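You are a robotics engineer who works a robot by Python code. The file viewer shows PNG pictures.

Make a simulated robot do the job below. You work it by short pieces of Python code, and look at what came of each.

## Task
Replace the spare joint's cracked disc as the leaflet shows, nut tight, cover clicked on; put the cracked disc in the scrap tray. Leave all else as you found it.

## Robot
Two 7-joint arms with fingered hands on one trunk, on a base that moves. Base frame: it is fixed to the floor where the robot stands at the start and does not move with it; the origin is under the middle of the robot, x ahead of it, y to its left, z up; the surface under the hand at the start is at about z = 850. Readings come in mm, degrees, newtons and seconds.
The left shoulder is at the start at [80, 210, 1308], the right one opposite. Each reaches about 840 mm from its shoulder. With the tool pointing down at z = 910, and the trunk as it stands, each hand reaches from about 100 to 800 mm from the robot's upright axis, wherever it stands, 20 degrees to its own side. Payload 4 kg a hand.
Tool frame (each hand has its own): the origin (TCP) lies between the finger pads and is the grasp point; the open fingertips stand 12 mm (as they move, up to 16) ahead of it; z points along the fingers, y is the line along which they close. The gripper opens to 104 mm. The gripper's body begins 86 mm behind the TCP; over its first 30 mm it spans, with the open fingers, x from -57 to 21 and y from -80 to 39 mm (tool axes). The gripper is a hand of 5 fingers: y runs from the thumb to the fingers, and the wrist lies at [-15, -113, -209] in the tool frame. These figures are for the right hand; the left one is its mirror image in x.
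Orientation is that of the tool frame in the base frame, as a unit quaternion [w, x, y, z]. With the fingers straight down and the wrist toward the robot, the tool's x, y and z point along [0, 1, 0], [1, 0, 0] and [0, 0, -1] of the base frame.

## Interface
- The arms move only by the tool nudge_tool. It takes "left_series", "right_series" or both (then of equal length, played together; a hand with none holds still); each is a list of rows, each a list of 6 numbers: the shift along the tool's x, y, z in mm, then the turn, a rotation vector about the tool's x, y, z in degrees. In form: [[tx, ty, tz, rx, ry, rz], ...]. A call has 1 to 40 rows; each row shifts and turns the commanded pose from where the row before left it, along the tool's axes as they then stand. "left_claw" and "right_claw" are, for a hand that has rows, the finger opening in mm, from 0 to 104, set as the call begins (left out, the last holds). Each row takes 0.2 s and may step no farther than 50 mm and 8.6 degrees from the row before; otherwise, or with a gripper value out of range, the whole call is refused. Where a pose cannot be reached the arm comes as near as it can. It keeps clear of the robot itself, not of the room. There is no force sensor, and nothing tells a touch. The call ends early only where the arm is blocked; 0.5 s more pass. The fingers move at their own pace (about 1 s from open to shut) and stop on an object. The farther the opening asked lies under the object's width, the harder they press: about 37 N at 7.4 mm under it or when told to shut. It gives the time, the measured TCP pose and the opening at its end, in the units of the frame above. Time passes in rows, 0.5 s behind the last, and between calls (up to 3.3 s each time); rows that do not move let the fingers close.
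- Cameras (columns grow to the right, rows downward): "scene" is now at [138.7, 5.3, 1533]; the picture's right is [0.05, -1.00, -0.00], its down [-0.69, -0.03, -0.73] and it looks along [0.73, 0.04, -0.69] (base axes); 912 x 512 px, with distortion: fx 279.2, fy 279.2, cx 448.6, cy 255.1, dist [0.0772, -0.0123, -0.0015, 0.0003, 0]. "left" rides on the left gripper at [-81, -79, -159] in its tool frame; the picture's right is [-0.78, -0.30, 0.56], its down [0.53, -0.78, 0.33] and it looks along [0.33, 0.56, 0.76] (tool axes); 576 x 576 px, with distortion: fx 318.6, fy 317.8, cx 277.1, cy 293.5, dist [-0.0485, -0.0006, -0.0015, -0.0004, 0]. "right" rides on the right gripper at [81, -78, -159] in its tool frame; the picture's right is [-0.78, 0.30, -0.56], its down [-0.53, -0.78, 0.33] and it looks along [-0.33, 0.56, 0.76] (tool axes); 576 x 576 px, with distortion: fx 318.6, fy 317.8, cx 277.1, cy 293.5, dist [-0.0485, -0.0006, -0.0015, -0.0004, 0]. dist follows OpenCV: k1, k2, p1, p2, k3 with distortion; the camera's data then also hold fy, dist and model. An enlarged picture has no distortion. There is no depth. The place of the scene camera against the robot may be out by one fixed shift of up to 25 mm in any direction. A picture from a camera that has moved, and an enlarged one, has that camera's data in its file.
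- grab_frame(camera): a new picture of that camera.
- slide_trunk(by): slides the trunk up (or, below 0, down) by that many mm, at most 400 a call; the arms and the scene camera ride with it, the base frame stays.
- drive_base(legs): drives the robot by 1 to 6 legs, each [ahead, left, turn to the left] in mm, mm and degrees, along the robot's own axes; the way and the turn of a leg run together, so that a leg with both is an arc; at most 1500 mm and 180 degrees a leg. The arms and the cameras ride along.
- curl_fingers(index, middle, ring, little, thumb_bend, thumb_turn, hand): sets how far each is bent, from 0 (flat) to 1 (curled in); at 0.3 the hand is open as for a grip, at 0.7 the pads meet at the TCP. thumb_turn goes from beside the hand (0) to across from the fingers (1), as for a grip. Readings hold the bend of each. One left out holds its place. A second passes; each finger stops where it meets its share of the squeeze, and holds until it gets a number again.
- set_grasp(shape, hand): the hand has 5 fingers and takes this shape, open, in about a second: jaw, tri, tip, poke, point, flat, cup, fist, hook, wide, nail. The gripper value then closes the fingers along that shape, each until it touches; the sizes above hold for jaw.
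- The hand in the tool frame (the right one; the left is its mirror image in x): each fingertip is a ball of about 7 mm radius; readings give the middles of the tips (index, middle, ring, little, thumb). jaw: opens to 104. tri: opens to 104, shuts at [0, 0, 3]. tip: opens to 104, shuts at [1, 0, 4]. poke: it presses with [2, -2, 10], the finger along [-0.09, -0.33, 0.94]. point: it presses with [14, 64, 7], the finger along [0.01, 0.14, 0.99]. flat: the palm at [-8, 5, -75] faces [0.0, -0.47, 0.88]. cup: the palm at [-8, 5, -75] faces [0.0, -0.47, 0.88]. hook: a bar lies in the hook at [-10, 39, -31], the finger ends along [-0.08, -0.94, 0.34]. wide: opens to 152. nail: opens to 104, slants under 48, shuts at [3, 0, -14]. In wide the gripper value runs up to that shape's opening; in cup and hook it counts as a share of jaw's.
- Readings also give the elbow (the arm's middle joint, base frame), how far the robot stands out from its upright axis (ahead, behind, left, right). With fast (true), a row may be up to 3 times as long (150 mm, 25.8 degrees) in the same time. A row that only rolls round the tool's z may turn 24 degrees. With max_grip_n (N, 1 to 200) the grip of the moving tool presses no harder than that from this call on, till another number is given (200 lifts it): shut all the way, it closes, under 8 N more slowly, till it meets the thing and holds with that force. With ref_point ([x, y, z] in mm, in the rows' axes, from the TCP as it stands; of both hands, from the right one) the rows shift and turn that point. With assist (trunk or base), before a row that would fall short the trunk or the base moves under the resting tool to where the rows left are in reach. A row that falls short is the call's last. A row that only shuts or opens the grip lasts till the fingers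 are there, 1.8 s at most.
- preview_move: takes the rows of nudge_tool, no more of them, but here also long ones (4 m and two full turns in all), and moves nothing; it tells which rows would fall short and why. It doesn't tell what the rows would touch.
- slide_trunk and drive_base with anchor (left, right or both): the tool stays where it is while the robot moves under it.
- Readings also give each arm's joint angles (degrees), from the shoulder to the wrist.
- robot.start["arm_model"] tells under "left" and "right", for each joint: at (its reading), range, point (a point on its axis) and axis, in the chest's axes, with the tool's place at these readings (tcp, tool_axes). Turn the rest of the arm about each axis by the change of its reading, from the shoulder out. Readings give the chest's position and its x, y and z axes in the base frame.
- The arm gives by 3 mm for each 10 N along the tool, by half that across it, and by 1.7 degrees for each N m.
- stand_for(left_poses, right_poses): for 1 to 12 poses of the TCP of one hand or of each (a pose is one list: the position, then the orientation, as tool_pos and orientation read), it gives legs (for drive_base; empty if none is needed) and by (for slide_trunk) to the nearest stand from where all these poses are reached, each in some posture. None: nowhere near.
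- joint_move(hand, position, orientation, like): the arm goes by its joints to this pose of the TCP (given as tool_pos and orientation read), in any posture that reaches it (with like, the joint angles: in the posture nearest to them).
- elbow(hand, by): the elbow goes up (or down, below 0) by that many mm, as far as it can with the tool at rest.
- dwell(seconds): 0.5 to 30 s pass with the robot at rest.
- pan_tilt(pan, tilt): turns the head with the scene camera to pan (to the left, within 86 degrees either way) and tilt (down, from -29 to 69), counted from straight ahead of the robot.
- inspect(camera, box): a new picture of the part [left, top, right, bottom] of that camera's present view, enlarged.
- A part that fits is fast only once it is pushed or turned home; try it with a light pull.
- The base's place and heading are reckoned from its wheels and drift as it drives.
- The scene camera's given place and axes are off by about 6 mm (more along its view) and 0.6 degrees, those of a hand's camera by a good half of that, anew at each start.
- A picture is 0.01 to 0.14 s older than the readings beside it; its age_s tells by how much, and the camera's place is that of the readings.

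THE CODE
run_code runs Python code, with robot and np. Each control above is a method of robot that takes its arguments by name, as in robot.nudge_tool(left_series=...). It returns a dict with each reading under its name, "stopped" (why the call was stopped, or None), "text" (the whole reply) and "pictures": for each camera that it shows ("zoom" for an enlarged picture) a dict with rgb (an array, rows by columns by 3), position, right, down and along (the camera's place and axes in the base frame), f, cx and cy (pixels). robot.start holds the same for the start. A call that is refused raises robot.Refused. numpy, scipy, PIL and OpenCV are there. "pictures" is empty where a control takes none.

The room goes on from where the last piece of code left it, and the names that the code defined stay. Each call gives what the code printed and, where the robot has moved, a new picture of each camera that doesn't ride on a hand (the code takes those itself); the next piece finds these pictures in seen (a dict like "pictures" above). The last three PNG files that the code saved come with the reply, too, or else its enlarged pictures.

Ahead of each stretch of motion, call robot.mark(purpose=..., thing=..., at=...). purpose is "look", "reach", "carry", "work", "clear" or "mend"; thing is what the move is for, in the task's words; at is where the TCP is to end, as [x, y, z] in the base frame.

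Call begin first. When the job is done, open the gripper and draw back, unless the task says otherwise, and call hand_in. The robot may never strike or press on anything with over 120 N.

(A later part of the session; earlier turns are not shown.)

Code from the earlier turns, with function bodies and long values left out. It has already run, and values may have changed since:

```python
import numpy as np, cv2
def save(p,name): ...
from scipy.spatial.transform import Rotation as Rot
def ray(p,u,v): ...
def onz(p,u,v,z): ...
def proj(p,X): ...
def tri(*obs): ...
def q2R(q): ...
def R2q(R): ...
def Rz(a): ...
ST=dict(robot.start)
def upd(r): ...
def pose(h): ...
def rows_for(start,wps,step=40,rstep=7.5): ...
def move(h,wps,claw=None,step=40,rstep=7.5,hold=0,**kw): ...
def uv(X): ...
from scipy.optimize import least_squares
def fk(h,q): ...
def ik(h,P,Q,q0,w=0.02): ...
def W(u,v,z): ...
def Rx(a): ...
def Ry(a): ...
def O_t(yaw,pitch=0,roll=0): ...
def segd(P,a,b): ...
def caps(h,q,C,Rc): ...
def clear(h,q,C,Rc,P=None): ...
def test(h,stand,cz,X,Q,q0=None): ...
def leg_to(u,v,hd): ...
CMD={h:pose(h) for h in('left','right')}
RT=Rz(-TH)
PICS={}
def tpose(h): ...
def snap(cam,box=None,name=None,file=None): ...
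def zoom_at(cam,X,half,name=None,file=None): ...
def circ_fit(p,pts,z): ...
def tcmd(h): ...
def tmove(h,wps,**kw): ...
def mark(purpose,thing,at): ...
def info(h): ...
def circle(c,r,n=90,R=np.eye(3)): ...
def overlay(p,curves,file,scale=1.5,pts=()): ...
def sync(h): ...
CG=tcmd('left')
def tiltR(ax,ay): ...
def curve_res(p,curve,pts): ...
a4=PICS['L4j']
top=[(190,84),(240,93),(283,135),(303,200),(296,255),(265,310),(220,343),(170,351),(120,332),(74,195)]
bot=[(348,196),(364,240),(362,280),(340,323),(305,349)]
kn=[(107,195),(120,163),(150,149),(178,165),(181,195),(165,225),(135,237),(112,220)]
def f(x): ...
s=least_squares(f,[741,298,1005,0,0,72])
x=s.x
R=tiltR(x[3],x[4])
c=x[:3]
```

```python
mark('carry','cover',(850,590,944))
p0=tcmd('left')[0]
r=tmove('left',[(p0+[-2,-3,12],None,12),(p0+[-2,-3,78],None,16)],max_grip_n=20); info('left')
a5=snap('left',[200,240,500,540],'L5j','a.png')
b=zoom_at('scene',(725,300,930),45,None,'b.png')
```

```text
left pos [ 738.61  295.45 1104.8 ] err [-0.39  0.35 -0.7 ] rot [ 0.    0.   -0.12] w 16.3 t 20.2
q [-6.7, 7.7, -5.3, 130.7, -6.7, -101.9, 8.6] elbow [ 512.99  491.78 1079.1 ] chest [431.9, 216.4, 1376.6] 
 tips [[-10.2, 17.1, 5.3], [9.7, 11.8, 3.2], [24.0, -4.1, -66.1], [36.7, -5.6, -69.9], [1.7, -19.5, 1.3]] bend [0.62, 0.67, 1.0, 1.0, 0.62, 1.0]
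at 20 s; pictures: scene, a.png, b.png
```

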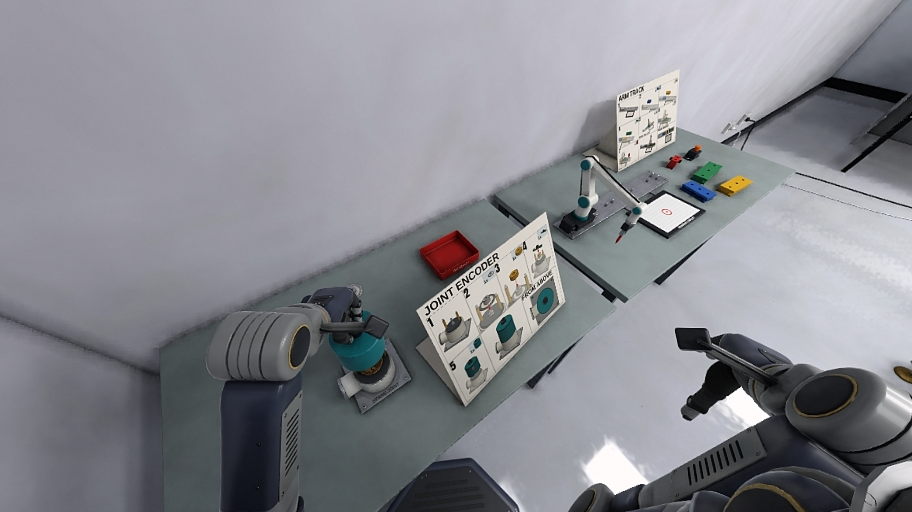

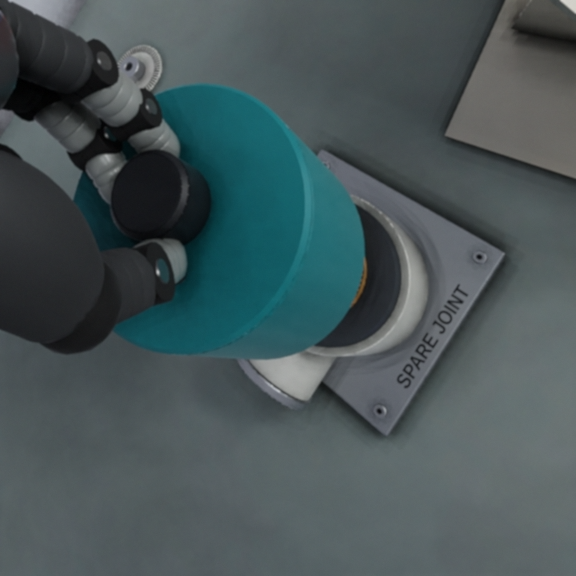

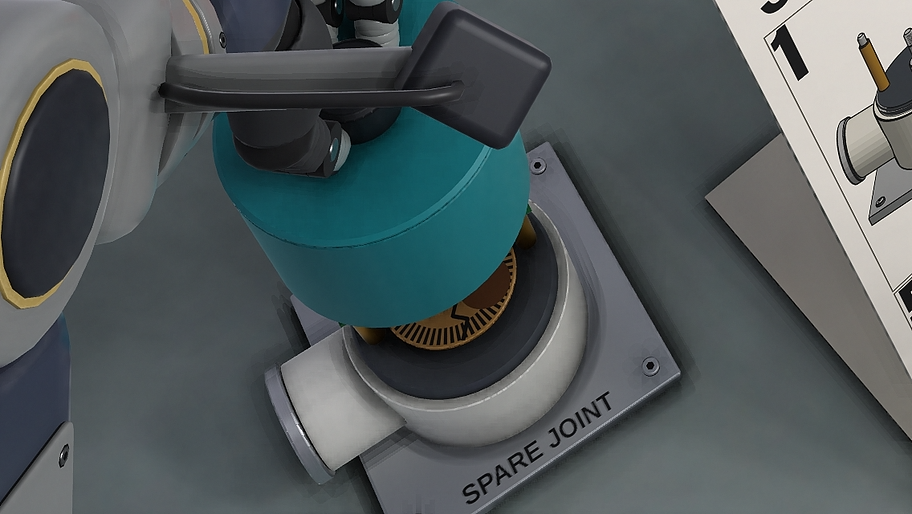

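```python
r=tmove('left',[((790,420,1095),O_t(-18)),((840,560,1020),O_t(-3)),((845,585,965),O_t(0),25),((845,585,946),None,7)]); info('left')
a6=snap('left',[200,240,500,540],'L6c','a.png')
b=zoom_at('scene',(725,300,950),30,'S6j','b.png')
```

```text
left pos [845.1  585.52 946.5 ] err [0.1  0.52 0.5 ] rot [-0.22  0.29 -0.  ] w 17.6 t 23.7
q [25.8, -3.0, 25.7, 103.8, 15.0, -66.8, -22.6] elbow [ 459.29  497.3  1077.7 ] chest [432.4, 217.1, 1376.6] 
 tips [[-10.1, 15.5, 3.9], [9.6, 10.8, 3.2], [24.0, -4.1, -66.1], [36.7, -5.6, -69.9], [1.3, -20.4, 1.7]] bend [0.62, 0.68, 1.0, 1.0, 0.59, 1.0]
at 24 s; pictures: scene, a.png, b.png
```

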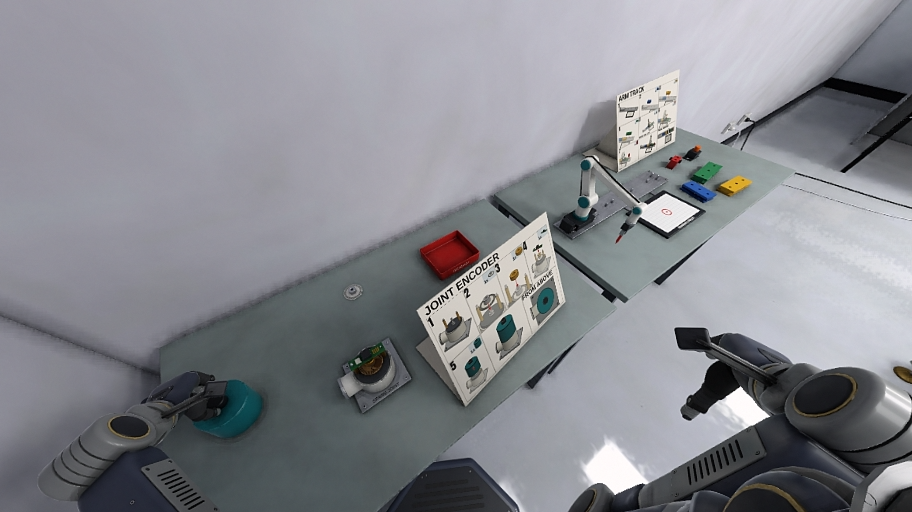

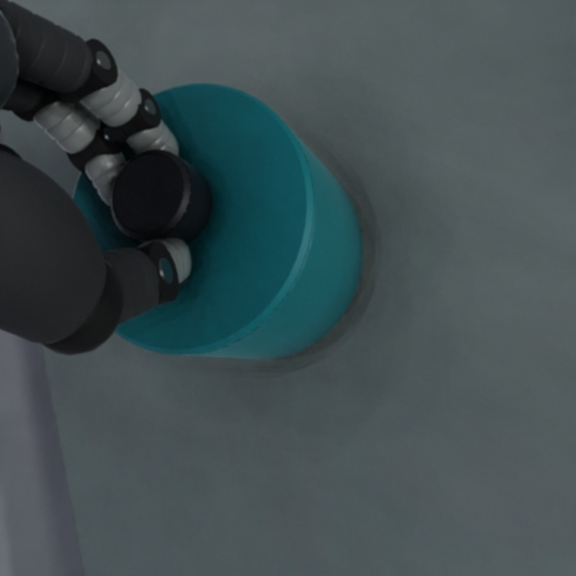

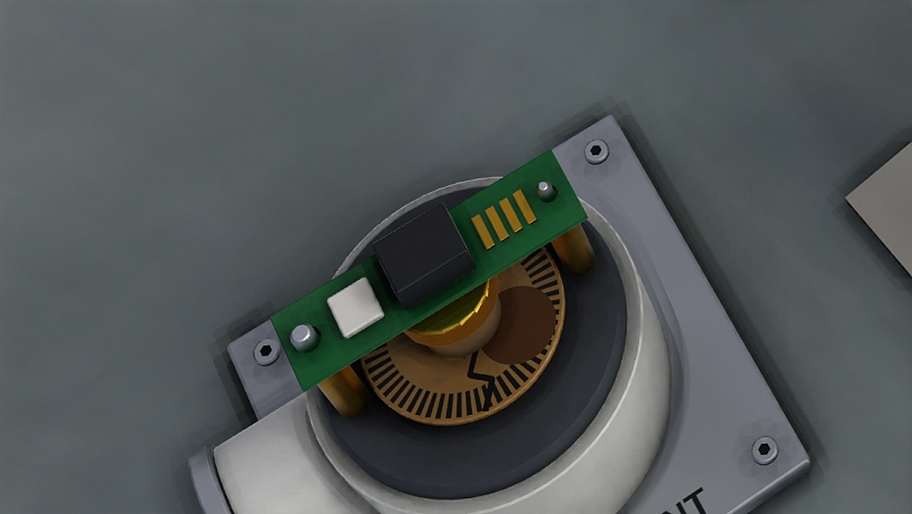

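```python
r=tmove('left',[((845,585,944),None)])
mark('clear','cover',(820,500,1010))
r=tmove('left',[],claw=52,hold=2)
r=tmove('left',[((845,585,978),None,18),((820,500,1010),O_t(-50))]); info('left')
L7=snap('left',name='L7',file='a.png')
a7=zoom_at('left',(742,298,940),60,'L7j','b.png')
b=zoom_at('scene',(828,590,910),35,'S7c','c.png')
```

```text
left pos [845.51 584.5  945.  ] err [ 0.51 -0.5   1.  ] rot [-0.13  0.22 -0.  ] w 16.6 t 24.9
left pos [844.97 584.5  944.7 ] err [-0.03 -0.5   0.7 ] rot [-0.19  0.13 -0.  ] w 51.9 t 26.7
left pos [ 821.26  500.15 1010.5 ] err [1.26 0.15 0.5 ] rot [ 0.22 -0.14 -0.34] w 51.9 t 28.9
q [26.8, 7.4, 25.3, 107.9, 32.3, -99.9, -62.6] elbow [ 515.07  493.03 1077.5 ] chest [432.4, 216.6, 1376.6] 
 tips [[-9.0, 32.6, 4.1], [9.2, 33.2, 3.5], [25.5, -7.3, -56.6], [37.3, -7.6, -62.2], [0.0, -35.1, 2.3]] bend [0.5, 0.5, 0.95, 0.96, 0.5, 1.0]
at 29 s; pictures: scene, a.png, b.png, c.png
```

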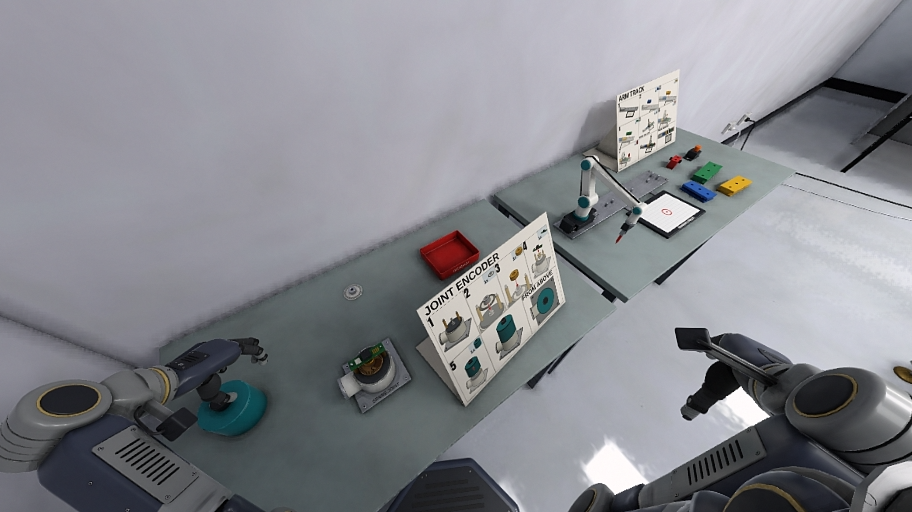

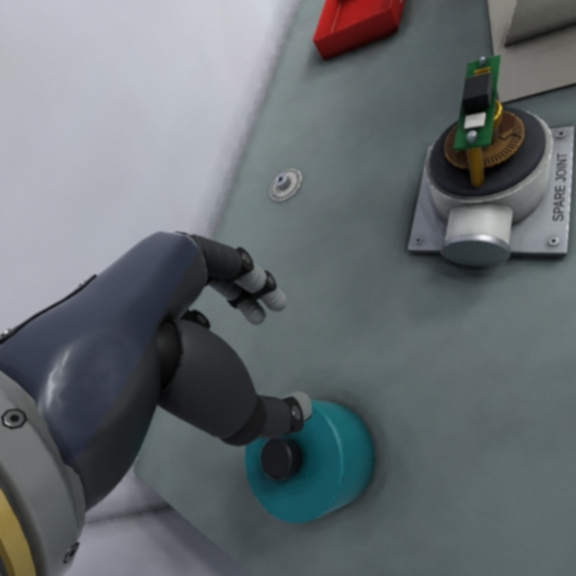

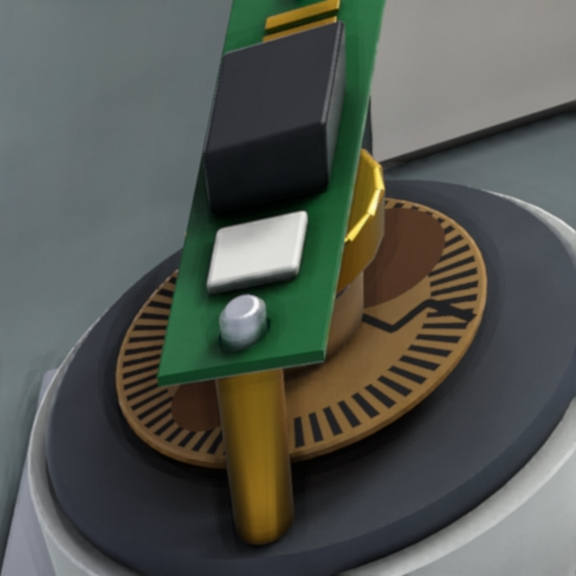

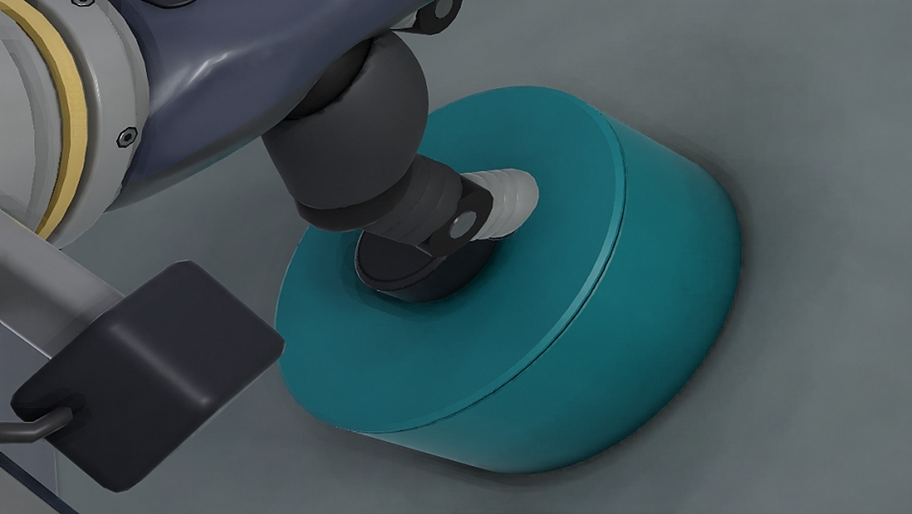

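```python
a=snap('left',[425,50,530,155],'L7b','a.png')
b=snap('left',[400,100,576,276],'L7p','b.png')
c=snap('scene',[335,335,420,420],'S7p','c.png')
d=snap('left',[238,137,334,233],'L7d')
e=snap('left',[235,390,385,540],'L7c')
```

```text
at 29 s; pictures: a.png, b.png, c.png
```

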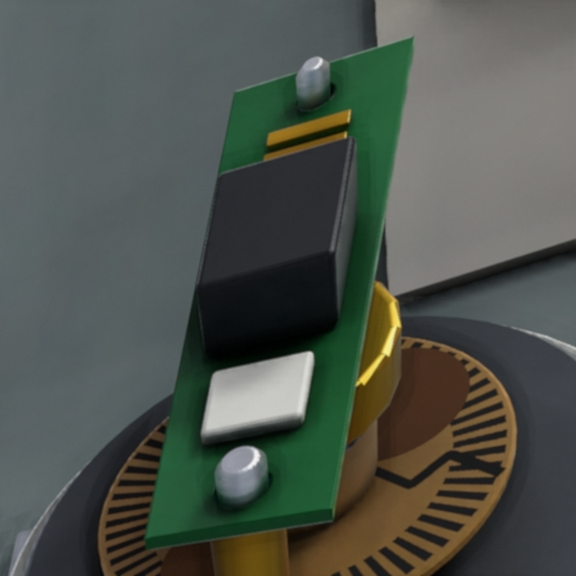

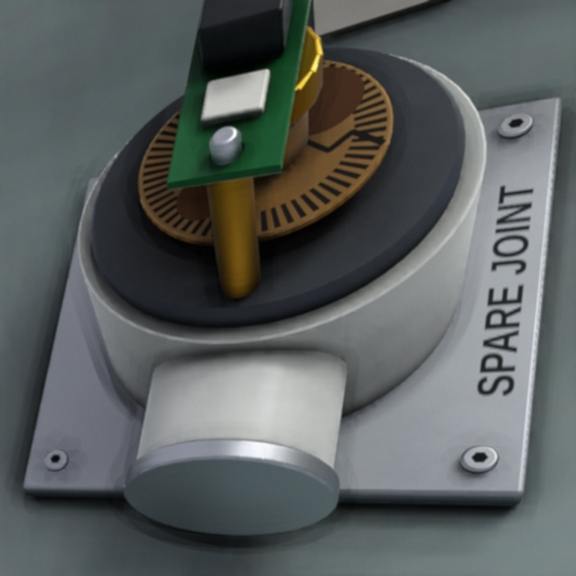

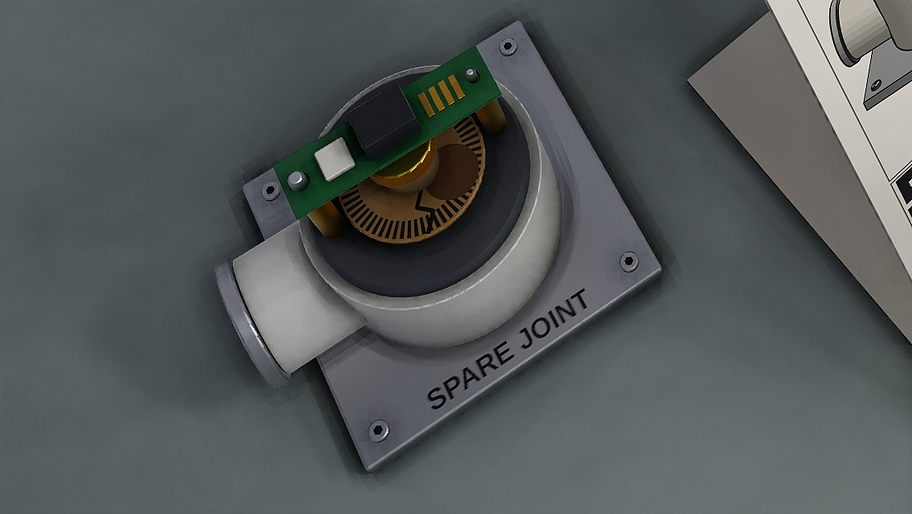

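```python
def dark_c(p,u,v,r=7):
    g=np.asarray(p['rgb']).astype(float).mean(2)
    for _ in range(3):
        y,x=np.mgrid[int(round(v))-r:int(round(v))+r+1,int(round(u))-r:int(round(u))+r+1]
        m=((x-u)**2+(y-v)**2<=r*r); w=g[y,x]; lo,hi=w[m].min(),np.percentile(w[m],80)
        ww=np.clip((lo+0.6*(hi-lo))-w,0,None)*m; u,v=(ww*x).sum()/ww.sum(),(ww*y).sum()/ww.sum()
    return u,v
OBS=[]
def add(pic,**kw):
    for k,(u,v,*o) in kw.items():
        if k.startswith('s') and len(k)==3: u,v=dark_c(PICS[pic],u,v,o[0] if o else 6)
        OBS.append((pic,k,u,v))
add('L1j',sFR=(487,243),sFL=(330,483),knob=(187,232))
add('L2j',knob=(256,279))
add('L3j',sBR=(431,146,5))
add('L4j',sFR=(470,233,5),sFL=(349,420,5))
add('L5j',sFR=(480,257,4),sFL=(380,411,4))
add('L2',sFR=(459.5,370.5,3),sFL=(395,468.5,3))
add('L7p',sFR=(515,123,9),sFL=(479,457,9),sBL=(55,459,7))
add('S7p',sFR=(629,261),sFL=(378,430),sBL=(269,190),sBR=(508,46))
add('S6j',sFR=(764,450,8),sBL=(266,351,8),sBR=(596,151,8),pinL=(303,332),pinR=(544,187),bBL=(270,317),bFL=(303,389),bBR=(553,150),bFR=(587,216),kBL=(373,243),kFL=(397,290),kBR=(443,204),kFR=(468,251))
add('L7b',pinL=(243,459),pinR=(316,63),bBL=(146,541),bFL=(333,511),bBR=(234,92),bFR=(413,38),kBL=(200,281),kFL=(334,252),kBR=(220,173),kFR=(353,139))
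# fingertip observations: (picture, hand, tool-frame point, u, v)
TIPOBS=[('L2j','left',(-8.1,31.9,3.7),160,107),('L2j','left',(8.7,32.6,4.0),103,143)]
def station(p): return (p['cam'],)+tuple(np.round(p['position'],2))
def corr(p,m,s=np.zeros(6)):
    C=np.c_[p['right'],p['down'],p['along']]; q=dict(p)
    q['position']=p['position']+C@m[:3]+s[:3]
    C=Rot.from_rotvec(np.radians(s[3:])).as_matrix()@C@Rot.from_rotvec(np.radians(m[3:])).as_matrix()
    q['right'],q['down'],q['along']=C.T; return q
MP=dict(ju=742,jv=298,jy=-1,ss=55,sz=858,knobz=1006,pv=34,pinz=970,bl=41,bw=10,bz=964,kl=9,kw=7,kz=976)
def model(g):
    R=Rz(g['jy']); P=lambda a,b,z:np.array([g['ju'],g['jv'],0])+R@np.array([a,b,z])
    M=dict(knob=P(0,0,g['knobz']),pinL=P(0,g['pv'],g['pinz']),pinR=P(0,-g['pv'],g['pinz']))
    for n,(a,b) in dict(FR=(-1,-1),FL=(-1,1),BL=(1,1),BR=(1,-1)).items():
        M['s'+n]=P(a*g['ss'],b*g['ss'],g['sz']); M['b'+n]=P(a*g['bw'],b*g['bl'],g['bz']); M['k'+n]=P(a*g['kw'],b*g['kl'],g['kz'])
    if 'shz' in g: M['shaft']=P(0,0,g['shz'])
    return M
MOUNT={c:np.zeros(6) for c in('left','right','scene')}; STN={}
def bundle(verbose=True):
    keys=list(MP); cams=list(MOUNT); sts=sorted({station(PICS[o[0]]) for o in OBS})
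    x0=np.r_[[MP[k] for k in keys],np.concatenate([MOUNT[c] for c in cams]),np.concatenate([STN.get(s,np.zeros(6)) for s in sts])]
    k0=np.array([MP[k] for k in keys],float); pics=sorted({o[0] for o in OBS})
    def un(x):
        n=len(keys); return dict(zip(keys,x[:n])),{c:x[n+6*i:n+6*i+6] for i,c in enumerate(cams)},{s:x[n+18+6*i:n+24+6*i] for i,s in enumerate(sts)}
    def f(x):
        g,m,s=un(x); M=model(g); r=[]
        Q={n:corr(PICS[n],m[PICS[n]['cam']],s[station(PICS[n])]) for n in pics}
        for n,k,u,v in OBS: r+=list((proj(Q[n],M[k])[0]-[u,v])/(1.2 if PICS[n]['f']>400 else .6))
        for n,h,t,u,v in TIPOBS:
            p,R=PICS[n]['hand'][h]; r+=list((proj(corr(PICS[n],m[PICS[n]['cam']]),p+R@np.array(t))[0]-[u,v])/(PICS[n]['f']*0.7/210))
        for c in cams: r+=list(m[c]/([15]*3+[.6]*3 if c=='scene' else [2.5]*3+[.35]*3))
        for k in sts: r+=list(s[k]/([.6]*3+[.08]*3))
        return np.r_[r,(x[:len(keys)]-k0)/50]
    s=least_squares(f,x0,loss='soft_l1',f_scale=2); g,m,st=un(s.x)
    MP.update(g); MOUNT.update(m); STN.update(st)
    if verbose:
        sd=np.sqrt(np.diag(np.linalg.inv(s.jac.T@s.jac)))
        print({k:(round(float(v),2),round(float(e),2)) for (k,v),e in zip(g.items(),sd)}); print(m)
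        for i,o in enumerate(OBS):
            if np.abs(s.fun[2*i:2*i+2]).max()>2.2: print('  big',o[:2],s.fun[2*i:2*i+2])
        print('tips',s.fun[2*len(OBS):2*len(OBS)+2*len(TIPOBS)])
def C(n):
    p=PICS[n] if isinstance(n,str) else n
    return corr(p,MOUNT[p['cam']],STN.get(station(p),np.zeros(6)))
bundle()
for k,v in STN.items(): print(k[0],np.array(k[1:]),v)
```

```text
{'ju': (739.49, 1.49), 'jv': (297.7, 0.69), 'jy': (-0.91, 0.21), 'ss': (54.96, 0.23), 'sz': (861.32, 1.79), 'knobz': (1007.42, 1.88), 'pv': (33.81, 0.18), 'pinz': (975.42, 1.71), 'bl': (39.93, 0.18), 'bw': (10.88, 0.08), 'bz': (969.78, 1.71), 'kl': (9.39, 0.11), 'kw': (7.55, 0.07), 'kz': (982.59, 1.71)}
{'left': array([ 0.96, -0.3 ,  0.35, -0.33,  0.23, -0.09]), 'right': array([ 0.,  0.,  0.,  0., -0., -0.]), 'scene': array([ -5.28, -21.46,   3.55,  -0.14,   0.22,   0.13])}
  big ('L7b', 'kBL') [0.15 2.24]
tips [-0.38  0.17  0.51 -0.31]
left [ 631.64  262.99 1265.4 ] [-0.3   0.46 -0.03  0.06  0.04  0.01]
left [ 633.65  267.98 1185.4 ] [-0.12 -0.23 -0.04 -0.02  0.01 -0.  ]
left [ 634.2   265.51 1162.1 ] [-0.18  0.15 -0.11  0.01  0.02  0.01]
left [ 635.98  266.97 1199.6 ] [ 0.45 -0.41  0.09 -0.   -0.03 -0.03]
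left [ 665.97  288.2  1315.6 ] [ 0.05  0.07 -0.03 -0.01 -0.02  0.  ]
left [ 708.01  509.09 1169.8 ] [ 0.1  -0.02  0.1  -0.02  0.01  0.03]
scene [ 426.8   289.76 1591.1 ] [ 0.04 -0.01  0.03 -0.01 -0.    0.01]
scene [ 427.08  289.34 1591.1 ] [-0.01  0.   -0.01  0.01  0.   -0.02]
at 29 s; pictures: none, as the robot has not moved
```

```python
print('tl',tri((C('L1'),539,222),(C('L2'),435,77),(C('S3'),417,309)))
tl=tri((C('L1'),539,222),(C('L2'),435,77),(C('S3'),417,309))[0]
tr=onz(C('S3'),547,211,tl[2]); bl=onz(C('S3'),466,405,852); br_=onz(C('S3'),566,301,852)
print(tl,tr,bl,br_)
LEAF=np.array([bl*(1-a)*(1-b)+br_*a*(1-b)+tl*(1-a)*b+tr*a*b for a in np.linspace(0,1,42) for b in np.linspace(0,1,41)])
print('disc',tri((C('L1'),309,284),(C('L7'),286,185),(C('S3'),354,292)))
def chest(): return RT@np.array(ST['chest position']),RT@np.array(ST['chest axes']).T
print(chest(), tpose('right'))
def sim(h,wps,step=40,rstep=7.5,show=3,other=True):
    Cc,Rc=chest(); q=np.array(ST[h+'_joint angles']); p,R=tcmd(h)
    if np.linalg.norm(Cc+Rc@fk(h,q)[0]-p)>8: Rc=Rc.T
    o='left' if h=='right' else 'right'; oc=caps(o,np.array(ST[o+'_joint angles']),Cc,Rc)
    rows,_=rows_for((p,R),wps,step,rstep)
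    for i,r in enumerate(rows):
        p=p+R@np.array(r[:3]); R=R@Rot.from_rotvec(np.radians(r[3:])).as_matrix()
        q,e=ik(h,Rc.T@(p-Cc),Rc.T@R,q); c=clear(h,q,Cc,Rc); k=min(c,key=c.get)
        mc=caps(h,q,Cc,Rc); d=min((segd(np.linspace(a,b,12),a2,b2)-r1-r2,k1,k2) for k1,(a,b,r1) in mc.items() for k2,(a2,b2,r2) in oc.items())
        if i%show==0 or i==len(rows)-1 or c[k]<25 or e>1 or d[0]<20: print(i,np.round(p),np.round(q),f'e {e:.1f}',k,c[k],'other',round(d[0]),d[1:],'elb',np.round(Cc+Rc@fk(h,q)[2][3]))
wps=[((470,120,1090),O_t(-30)),((620,270,1040),O_t(-3)),((735,297.7,1012),O_t(-0.9))]
sim('right',wps)
```

```text
tl (array([ 697.67,  178.17, 1115.07]), [0.82, 0.38, 1.15])
[ 697.67  178.17 1115.07] [ 748.95 -244.12 1115.07] [549.7  156.52 852.  ] [ 599.26 -264.49  852.  ]
disc (array([1004.7 ,  249.7 ,  847.61]), [0.57, 0.26, 0.7])
(array([ 322.3 ,  360.57, 1376.6 ]), array([[ 0.86,  0.5 ,  0.  ],
       [-0.5 ,  0.86, -0.  ],
       [-0.  , -0.  ,  1.  ]])) (array([ 338.74, -109.06, 1131.4 ]), array([[ 0.97,  0.26,  0.  ],
       [ 0.26, -0.97,  0.  ],
       [ 0.  , -0.  , -1.  ]]))
0 [ 357.  -76. 1125.] [  29.   -3.   22.  147.    9. -108.   -7.] e 5.8 elbow 273 other 255 ('elbow', 'elbow') elb [ 273.  173. 1078.]
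1 [ 376.  -44. 1119.] [  -4.  -11.   46.  147.   13. -104.   -0.] e 23.2 fing 266 other 274 ('elbow', 'elbow') elb [ 228.  184. 1084.]
2 [ 395.  -11. 1113.] [-32. -27.  55. 147.  16. -95.  18.] e 36.7 fing 230 other 316 ('upper', 'upper') elb [ 138.  153. 1114.]
3 [ 414.   22. 1108.] [-58. -42.  52. 147.  10. -90.  44.] e 44.1 fing 191 other 305 ('cam', 'upper') elb [  91.   57. 1161.]
4 [ 432.   55. 1102.] [-90. -51.  48. 147.   1. -97.  72.] e 42.1 fing 160 other 249 ('cam', 'upper') elb [ 151.  -62. 1198.]
5 [ 451.   87. 1096.] [-107.  -48.   46.  147.   -4. -105.   79.] e 31.5 fing 144 other 205 ('cam', 'upper') elb [ 217.  -81. 1184.]
6 [ 470.  120. 1090.] [-107.  -37.   42.  147.  -12. -107.   69.] e 16.2 fing 133 other 177 ('cam', 'upper') elb [ 226.  -46. 1148.]
9 [ 545.  195. 1065.] [-107.  -14.   46.  135.  -18. -100.   44.] e 0.0 fing 58 other 114 ('cam', 'upper') elb [ 250.   61. 1089.]
12 [ 620.  270. 1040.] [-103.    7.   48.  116.  -21.  -87.   22.] e 0.0 fing 37 other 58 ('cam', 'upper') elb [ 277.  169. 1078.]
15 [ 706.  291. 1019.] [-91.  24.  47.  96. -25. -76.  10.] e 0.0 hand 54 other 81 ('cam', 'upper') elb [ 324.  242. 1097.]
16 [ 735.  298. 1012.] [-86.  29.  46.  89. -26. -72.   8.] e 0.0 hand 60 other 77 ('cam', 'cam') elb [ 344.  258. 1107.]
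at 29 s; pictures: none, as the robot has not moved
```

```python
wps=[((470,-80,1100),O_t(-50)),((545,20,1075),O_t(-28)),((575,140,1060),O_t(-10)),((610,255,1045),O_t(-2)),((660,295,1030),O_t(-0.9)),((739.5,297.7,1012),O_t(-0.9))]
sim('right',wps,show=2)
sync('right')
rows,_=rows_for(CMD['right'],[(RT.T@np.array(w[0],float),RT.T@w[1]) for w in wps])
print(len(rows),robot.preview_move(right_series=rows)['text'])
```

```text
0 [ 371. -102. 1123.] [  35.    2.   12.  143.    5. -108.   -5.] e 0.0 elbow 264 other 264 ('elbow', 'elbow') elb [ 283.  153. 1076.]
2 [ 437.  -87. 1108.] [  27.    0.    4.  139.    3. -102.   -3.] e 0.0 fing 217 other 262 ('elbow', 'elbow') elb [ 274.  157. 1077.]
4 [ 489.  -55. 1094.] [ 20.  -2.  -2. 136.   2. -98.  -3.] e 0.0 fing 157 other 262 ('elbow', 'elbow') elb [ 265.  162. 1077.]
6 [ 526.   -5. 1081.] [ 14.  -5.  -9. 136.   0. -94.  -1.] e 0.0 fing 109 other 267 ('elbow', 'elbow') elb [ 249.  169. 1080.]
8 [ 552.   50. 1071.] [  7.  -7. -16. 135.  -3. -91.   0.] e 0.0 fing 72 other 252 ('cam', 'upper') elb [ 235.  170. 1081.]
10 [ 568.  110. 1064.] [  1.  -9. -23. 133.  -7. -88.   4.] e 0.0 fing 46 other 201 ('cam', 'upper') elb [ 225.  166. 1083.]
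12 [ 584.  169. 1056.] [ -6.  -7. -31. 130. -12. -88.  11.] e 0.0 fing 20 other 149 ('cam', 'upper') elb [ 233.  152. 1081.]
13 [ 592.  198. 1052.] [ -9.  -4. -35. 127. -14. -88.  16.] e 0.0 fing 8 other 123 ('cam', 'upper') elb [ 245.  142. 1079.]
14 [ 601.  226. 1049.] [-12.  -0. -39. 124. -15. -89.  21.] e 0.0 fing 11 other 98 ('cam', 'upper') elb [ 263.  134. 1077.]
16 [ 635.  275. 1038.] [-19.  10. -42. 113. -13. -89.  30.] e 0.0 fing 40 other 59 ('cam', 'upper') elb [ 317.  120. 1079.]
18 [ 686.  296. 1024.] [-23.  20. -41. 100.  -8. -85.  35.] e 0.0 fing 59 other 65 ('cam', 'upper') elb [ 368.  116. 1089.]
20 [ 740.  298. 1012.] [-25.  27. -39.  88.  -4. -79.  35.] e 0.0 hand 61 other 75 ('cam', 'cam') elb [ 406.  116. 1103.]
21 every row is in reach
right fingertips at the last pose, as now bent (base frame): [[852.0, -12.0, 1011.0], [846.0, -28.0, 1010.0], [840.0, -43.0, 1014.0], [832.0, -56.0, 1033.0], [742.0, 28.0, 1012.0]]
at 29 s; pictures: scene
```

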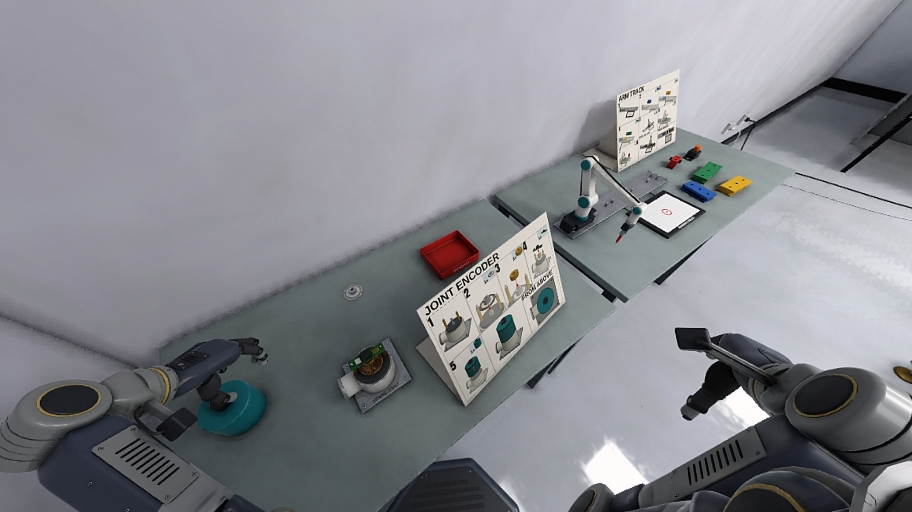

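```python
wps=[((465,-80,1115),O_t(-50)),((535,20,1100),O_t(-28)),((556,140,1095),O_t(-10)),((570,250,1085),O_t(0)),((635,300,1060),O_t(-0.9)),((739.5,297.7,1012),O_t(-0.9))]
sim('right',wps,show=1)
rows,_=rows_for(CMD['right'],[(RT.T@np.array(w[0],float),RT.T@w[1]) for w in wps])
print(len(rows),robot.preview_move(right_series=rows)['text'])
```

```text
0 [ 370. -102. 1127.] [  35.    3.   12.  143.    5. -109.   -6.] e 0.0 elbow 261 other 268 ('elbow', 'elbow') elb [ 286.  146. 1076.]
1 [ 402.  -95. 1123.] [  31.    3.    8.  142.    4. -108.   -5.] e 0.0 fing 258 other 266 ('elbow', 'elbow') elb [ 283.  147. 1076.]
2 [ 433.  -87. 1119.] [  27.    3.    5.  140.    4. -106.   -4.] e 0.0 fing 225 other 267 ('elbow', 'elbow') elb [ 283.  144. 1076.]
3 [ 465.  -80. 1115.] [  24.    4.    2.  137.    4. -105.   -4.] e 0.0 fing 193 other 269 ('elbow', 'elbow') elb [ 286.  138. 1076.]
4 [ 482.  -55. 1111.] [  21.    2.   -1.  138.    3. -104.   -3.] e 0.0 fing 171 other 266 ('elbow', 'elbow') elb [ 277.  147. 1076.]
5 [ 500.  -30. 1108.] [  18.    0.   -5.  139.    2. -102.   -3.] e 0.0 fing 149 other 266 ('elbow', 'elbow') elb [ 270.  153. 1077.]
6 [ 518.   -5. 1104.] [  14.   -1.   -8.  139.    1. -101.   -2.] e 0.0 fing 128 other 268 ('elbow', 'elbow') elb [ 264.  155. 1077.]
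7 [ 535.   20. 1100.] [  11.   -1.  -12.  138.    1. -100.   -1.] e 0.0 fing 106 other 271 ('elbow', 'elbow') elb [ 261.  154. 1077.]
8 [ 540.   50. 1099.] [  7.  -3. -15. 139.  -1. -99.   0.] e 0.0 fing 96 other 253 ('cam', 'upper') elb [ 252.  158. 1078.]
9 [ 546.   80. 1098.] [  4.  -4. -19. 140.  -4. -98.   2.] e 0.0 fing 86 other 227 ('cam', 'upper') elb [ 245.  158. 1079.]
10 [ 551.  110. 1096.] [ -0.  -5. -23. 139.  -6. -98.   4.] e 0.0 fing 76 other 202 ('cam', 'upper') elb [ 241.  156. 1079.]
11 [ 556.  140. 1095.] [ -4.  -5. -27. 139.  -8. -98.   6.] e 0.0 fing 66 other 177 ('cam', 'upper') elb [ 242.  150. 1079.]
12 [ 561.  177. 1092.] [ -9.  -4. -32. 137. -12. -98.  12.] e 0.0 fing 56 other 145 ('cam', 'upper') elb [ 246.  143. 1078.]
13 [ 565.  213. 1088.] [-14.  -1. -37. 134. -15. -98.  17.] e 0.0 fing 51 other 113 ('cam', 'upper') elb [ 259.  135. 1077.]
14 [ 570.  250. 1085.] [-18.   3. -41. 131. -16. -99.  23.] e 0.0 fing 60 other 82 ('cam', 'upper') elb [ 279.  128. 1076.]
15 [ 592.  267. 1077.] [-20.   7. -42. 125. -15. -98.  27.] e 0.0 fing 54 other 63 ('cam', 'upper') elb [ 304.  123. 1077.]
16 [ 613.  283. 1068.] [-23.  12. -42. 119. -13. -97.  32.] e 0.0 fing 56 other 48 ('cam', 'upper') elb [ 328.  121. 1080.]
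17 [ 635.  300. 1060.] [-25.  16. -42. 113. -12. -95.  35.] e 0.0 fing 65 other 37 ('cam', 'upper') elb [ 352.  121. 1085.]
18 [ 670.  299. 1044.] [-25.  19. -40. 105.  -9. -90.  35.] e 0.0 fing 59 other 53 ('cam', 'upper') elb [ 368.  119. 1089.]
19 [ 705.  298. 1028.] [-25.  23. -39.  97.  -6. -85.  35.] e 0.0 hand 61 other 75 ('cam', 'upper') elb [ 386.  118. 1095.]
20 [ 740.  298. 1012.] [-25.  27. -38.  88.  -4. -79.  35.] e 0.0 hand 61 other 75 ('cam', 'cam') elb [ 405.  118. 1103.]
21 every row is in reach
right fingertips at the last pose, as now bent (base frame): [[852.0, -11.0, 1011.0], [847.0, -28.0, 1010.0], [840.0, -43.0, 1014.0], [833.0, -56.0, 1033.0], [742.0, 28.0, 1012.0]]
at 29 s; pictures: scene
```

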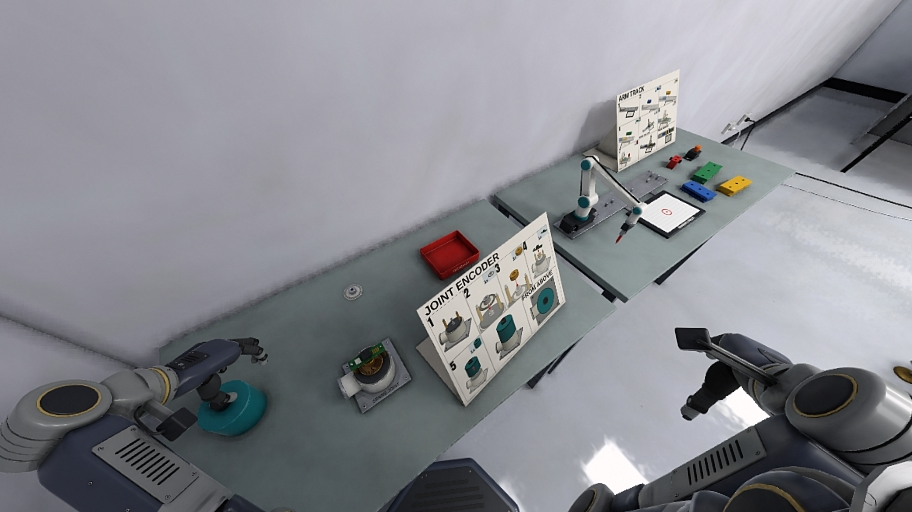

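```python
mark('reach','board',(739.5,297.7,981.5))
r=upd(robot.set_grasp(shape='tip',hand='right')); info('right')
r=tmove('right',wps,claw=30); info('right'); info('left')
R8=snap('right',name='R8',file='a.png')
a=zoom_at('right',(739.5,297.7,975),75,'R8j','b.png')
c=snap('left',[380,0,576,196],'L8','c.png')
```

```text
q [39.6, 4.0, 16.7, 144.1, 6.5, -111.4, -7.4] elbow [ 285.98  138.29 1078.6 ] chest [432.3, 216.9, 1376.6] 
 tips [[-0.6, 57.8, 3.8], [-9.3, -3.7, -43.2], [-25.6, -6.5, -51.7], [-36.5, -9.1, -56.5], [-0.2, -58.6, 2.1]] bend [0.31, 0.9, 0.93, 0.92, 0.33, 0.97]
right pos [ 740.17  295.85 1013.5 ] err [ 0.67 -1.85  1.5 ] rot [ 0.32  0.06 -0.18] w 27.6 t 35.1
q [-25.4, 26.8, -37.4, 88.9, -4.4, -79.3, 34.8] elbow [ 404.06  115.77 1104.1 ] chest [432.6, 217.1, 1378.1] 
 tips [[0.4, 22.3, 3.8], [-9.3, -4.7, -47.1], [-25.6, -7.0, -54.7], [-36.2, -7.1, -61.6], [0.1, -23.0, 2.7]] bend [0.58, 0.93, 0.95, 0.96, 0.59, 1.0]
q [26.9, 7.2, 25.3, 108.0, 32.5, -99.9, -62.4] elbow [ 512.67  492.3  1075.6 ] chest [432.6, 217.1, 1378.1] 
 tips [[-9.0, 32.6, 4.1], [9.2, 33.2, 3.5], [25.5, -7.3, -56.6], [37.3, -7.6, -62.2], [0.0, -35.1, 2.3]] bend [0.5, 0.5, 0.95, 0.96, 0.5, 1.0]
at 35 s; pictures: scene, a.png, b.png, c.png
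```

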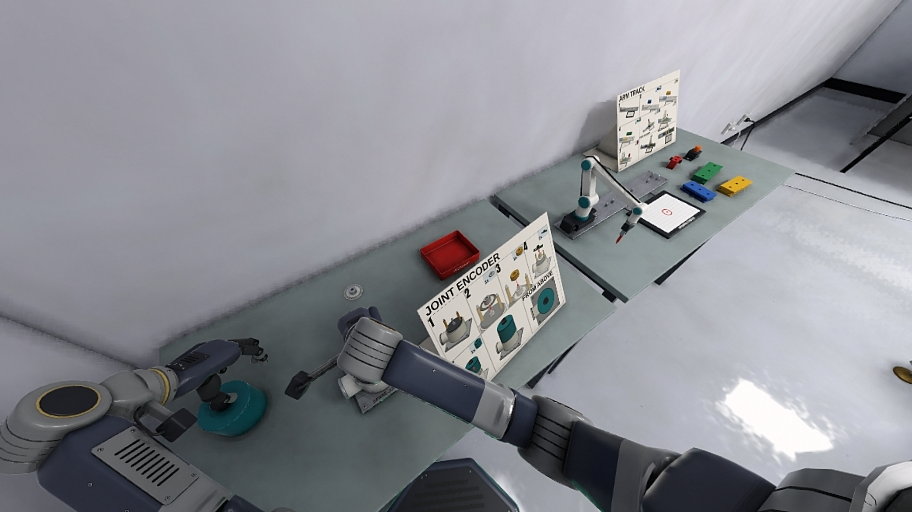

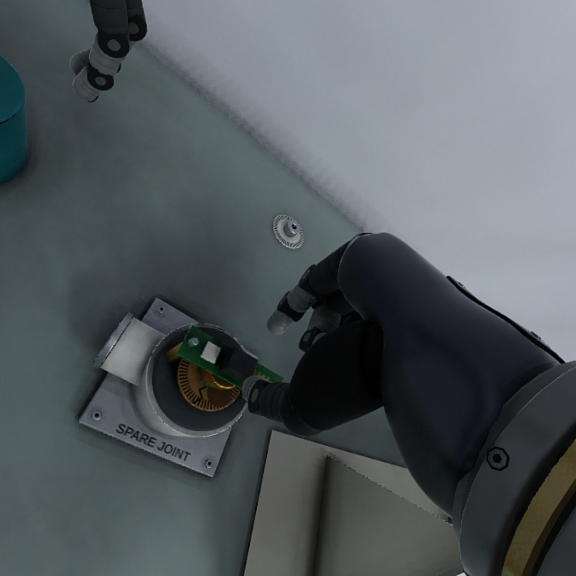

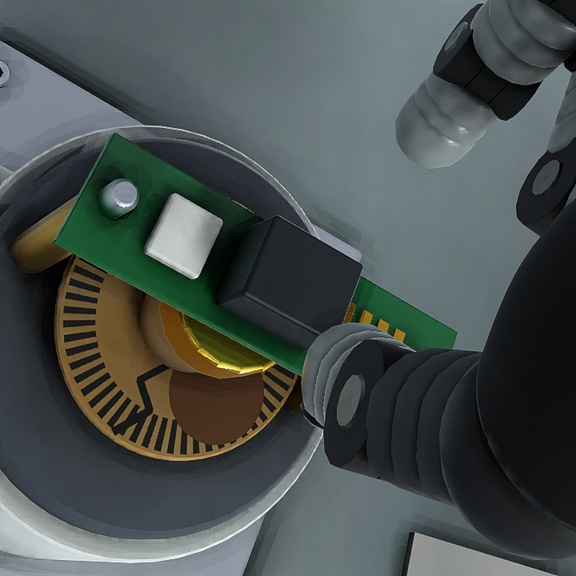

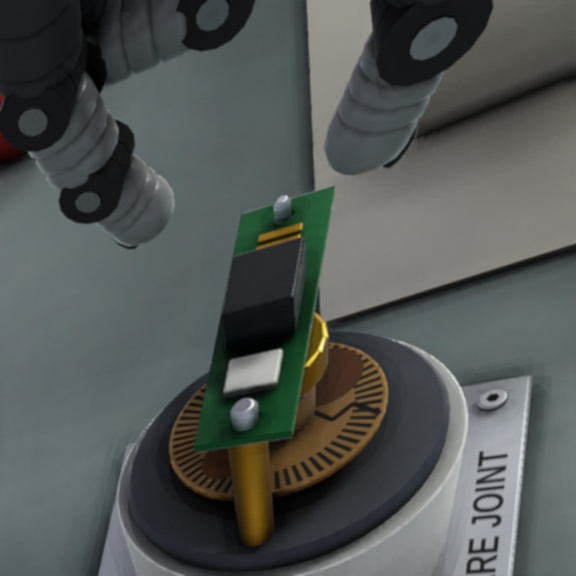

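```python
add('R8j',pinL=(124,191),bBL=(112,133),bFL=(54,242),bBR=(456,333),kBL=(276,216),kFL=(241,290),kBR=(362,263))
add('R8',sFL=(97,415,3),sFR=(208,464,3),sBL=(162,311,3))
add('L8',pinL=(245,405),pinR=(283,198),bBL=(194,449),bFL=(292,436),bBR=(242,213),bFR=(335,186),sFR=(493,398,7))
TIPOBS.append(('R8j','right',(0.4,22.3,3.8),430,133))
bundle()
print('index',tri((C('R8j'),430,133),(C('L8'),143,208)))
p,R=tpose('right'); tips=[p+R@np.array(t) for t in ST['right_fingertips']]; print(tips[0],tips[4], 'cmd',tcmd('right')[0])
def ball(p,c,r=7):
    d=c-p['position']; d/=np.linalg.norm(d); a=np.cross(d,[0,0,1.]); a/=np.linalg.norm(a); return circle(c,r,40,np.c_[a,np.cross(d,a),d])
for n,fn in(('R8j','a.png'),('L8','b.png')):
    q=C(n); overlay(q,[ball(q,tips[0]),ball(q,tips[4])],fn,pts=list(model(MP).values()))
```

```text
{'ju': (739.08, 0.95), 'jv': (297.63, 0.59), 'jy': (-1.02, 0.17), 'ss': (55.04, 0.19), 'sz': (861.54, 1.3), 'knobz': (1007.96, 1.44), 'pv': (33.94, 0.15), 'pinz': (975.89, 1.18), 'bl': (40.02, 0.15), 'bw': (10.89, 0.07), 'bz': (970.17, 1.18), 'kl': (9.49, 0.09), 'kw': (7.56, 0.07), 'kz': (983.01, 1.18)}
{'left': array([ 0.71, -0.24, -0.35, -0.29,  0.31, -0.01]), 'right': array([ 2.24,  0.2 ,  0.39, -0.07, -0.25, -0.03]), 'scene': array([ -5.09, -21.74,   1.63,  -0.14,   0.28,   0.21])}
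  big ('L7b', 'kBL') [0.08 2.67]
  big ('L7b', 'kFR') [ 0.37 -2.45]
  big ('R8j', 'pinL') [0.73 2.21]
  big ('R8j', 'bFL') [-0.36 -2.64]
tips [-0.43  0.27  0.52 -0.22  0.38  0.05]
index (array([ 762.69,  296.32, 1010.45]), [0.79, 0.79])
[ 762.47  295.85 1009.68] [ 717.17  296.4  1010.83] cmd [ 739.5  297.7 1012. ]
at 35 s; pictures: a.png, b.png
```

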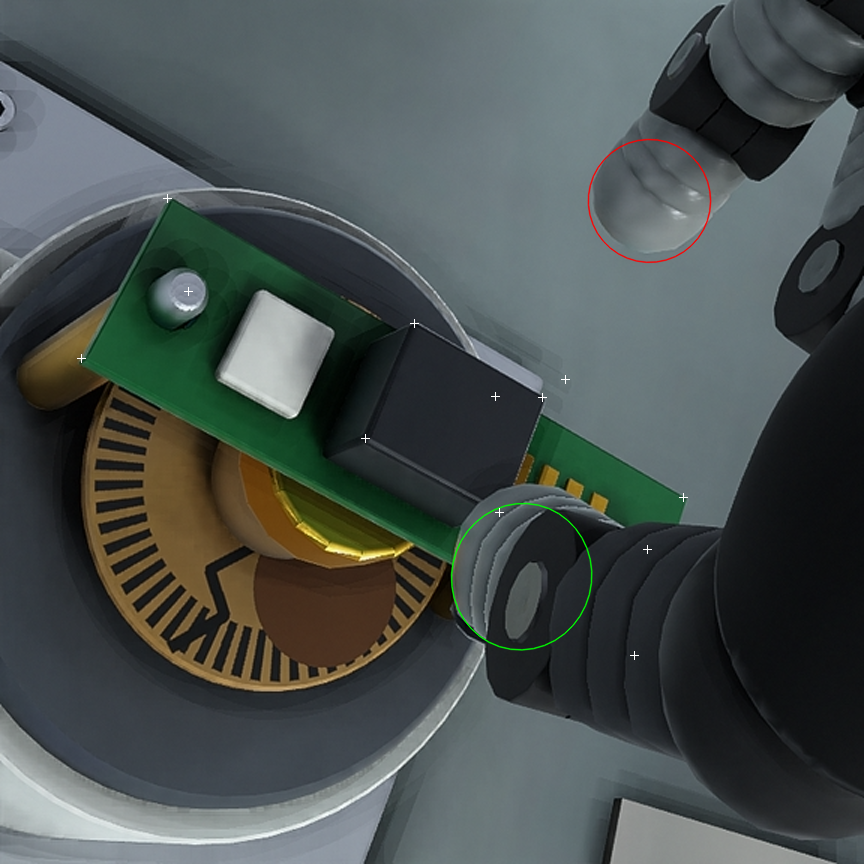

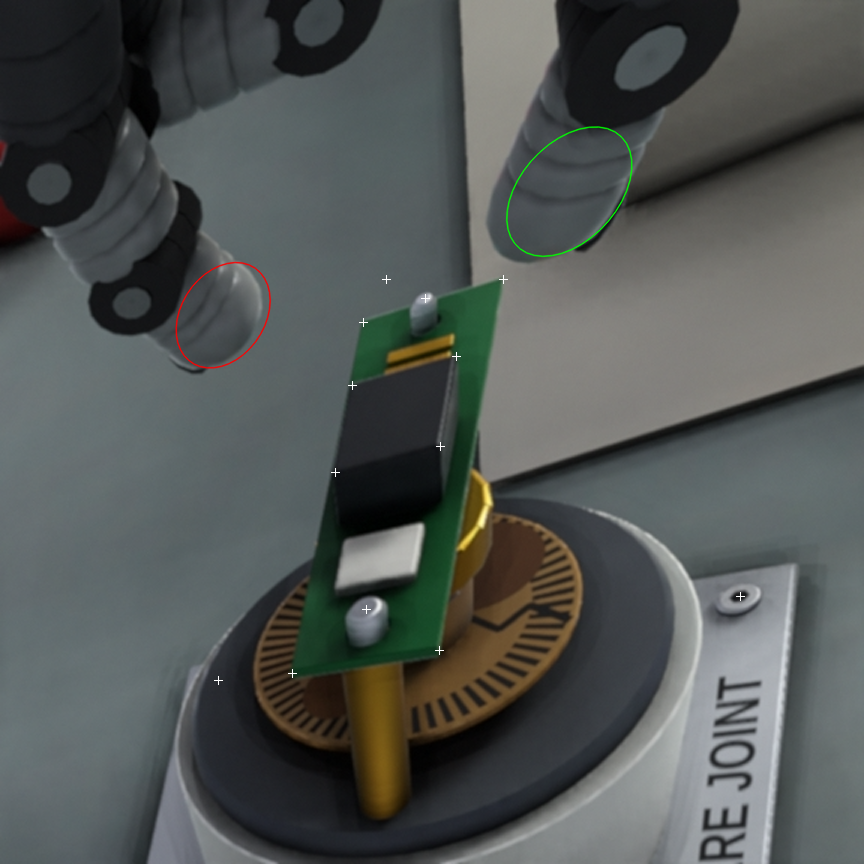

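```python
r=tmove('right',[((738.4,299.0,990),None,20),((738.4,299.0,980.2),None,10)])
c=snap('left',[410,30,550,170],'L9','a.png')
r=tmove('right',[],claw=0,hold=1,max_grip_n=25); info('right')
a=snap('right',[150,250,330,430],'R10j','b.png')
c=snap('left',[410,30,550,170],'L10','c.png')
```

```text
right pos [738.07 300.61 981.3 ] err [-0.33  1.61  1.1 ] rot [ 0.32  0.06 -0.18] w 27.6 t 36.1
right pos [738.42 300.54 981.5 ] err [0.02 1.54 1.3 ] rot [ 0.09 -0.07 -0.18] w 9.0 t 37.6
q [-25.6, 24.1, -38.1, 85.7, -6.4, -74.1, 36.2] elbow [ 388.9   116.01 1099.1 ] chest [432.5, 217.1, 1378.1] 
 tips [[0.8, 11.7, 4.1], [-9.5, -4.3, -53.8], [-23.9, -7.2, -60.7], [-36.1, -8.5, -65.7], [-0.3, -12.6, 3.4]] bend [0.66, 0.97, 0.99, 1.0, 0.66, 1.0]
at 38 s; pictures: scene, a.png, b.png, c.png
```

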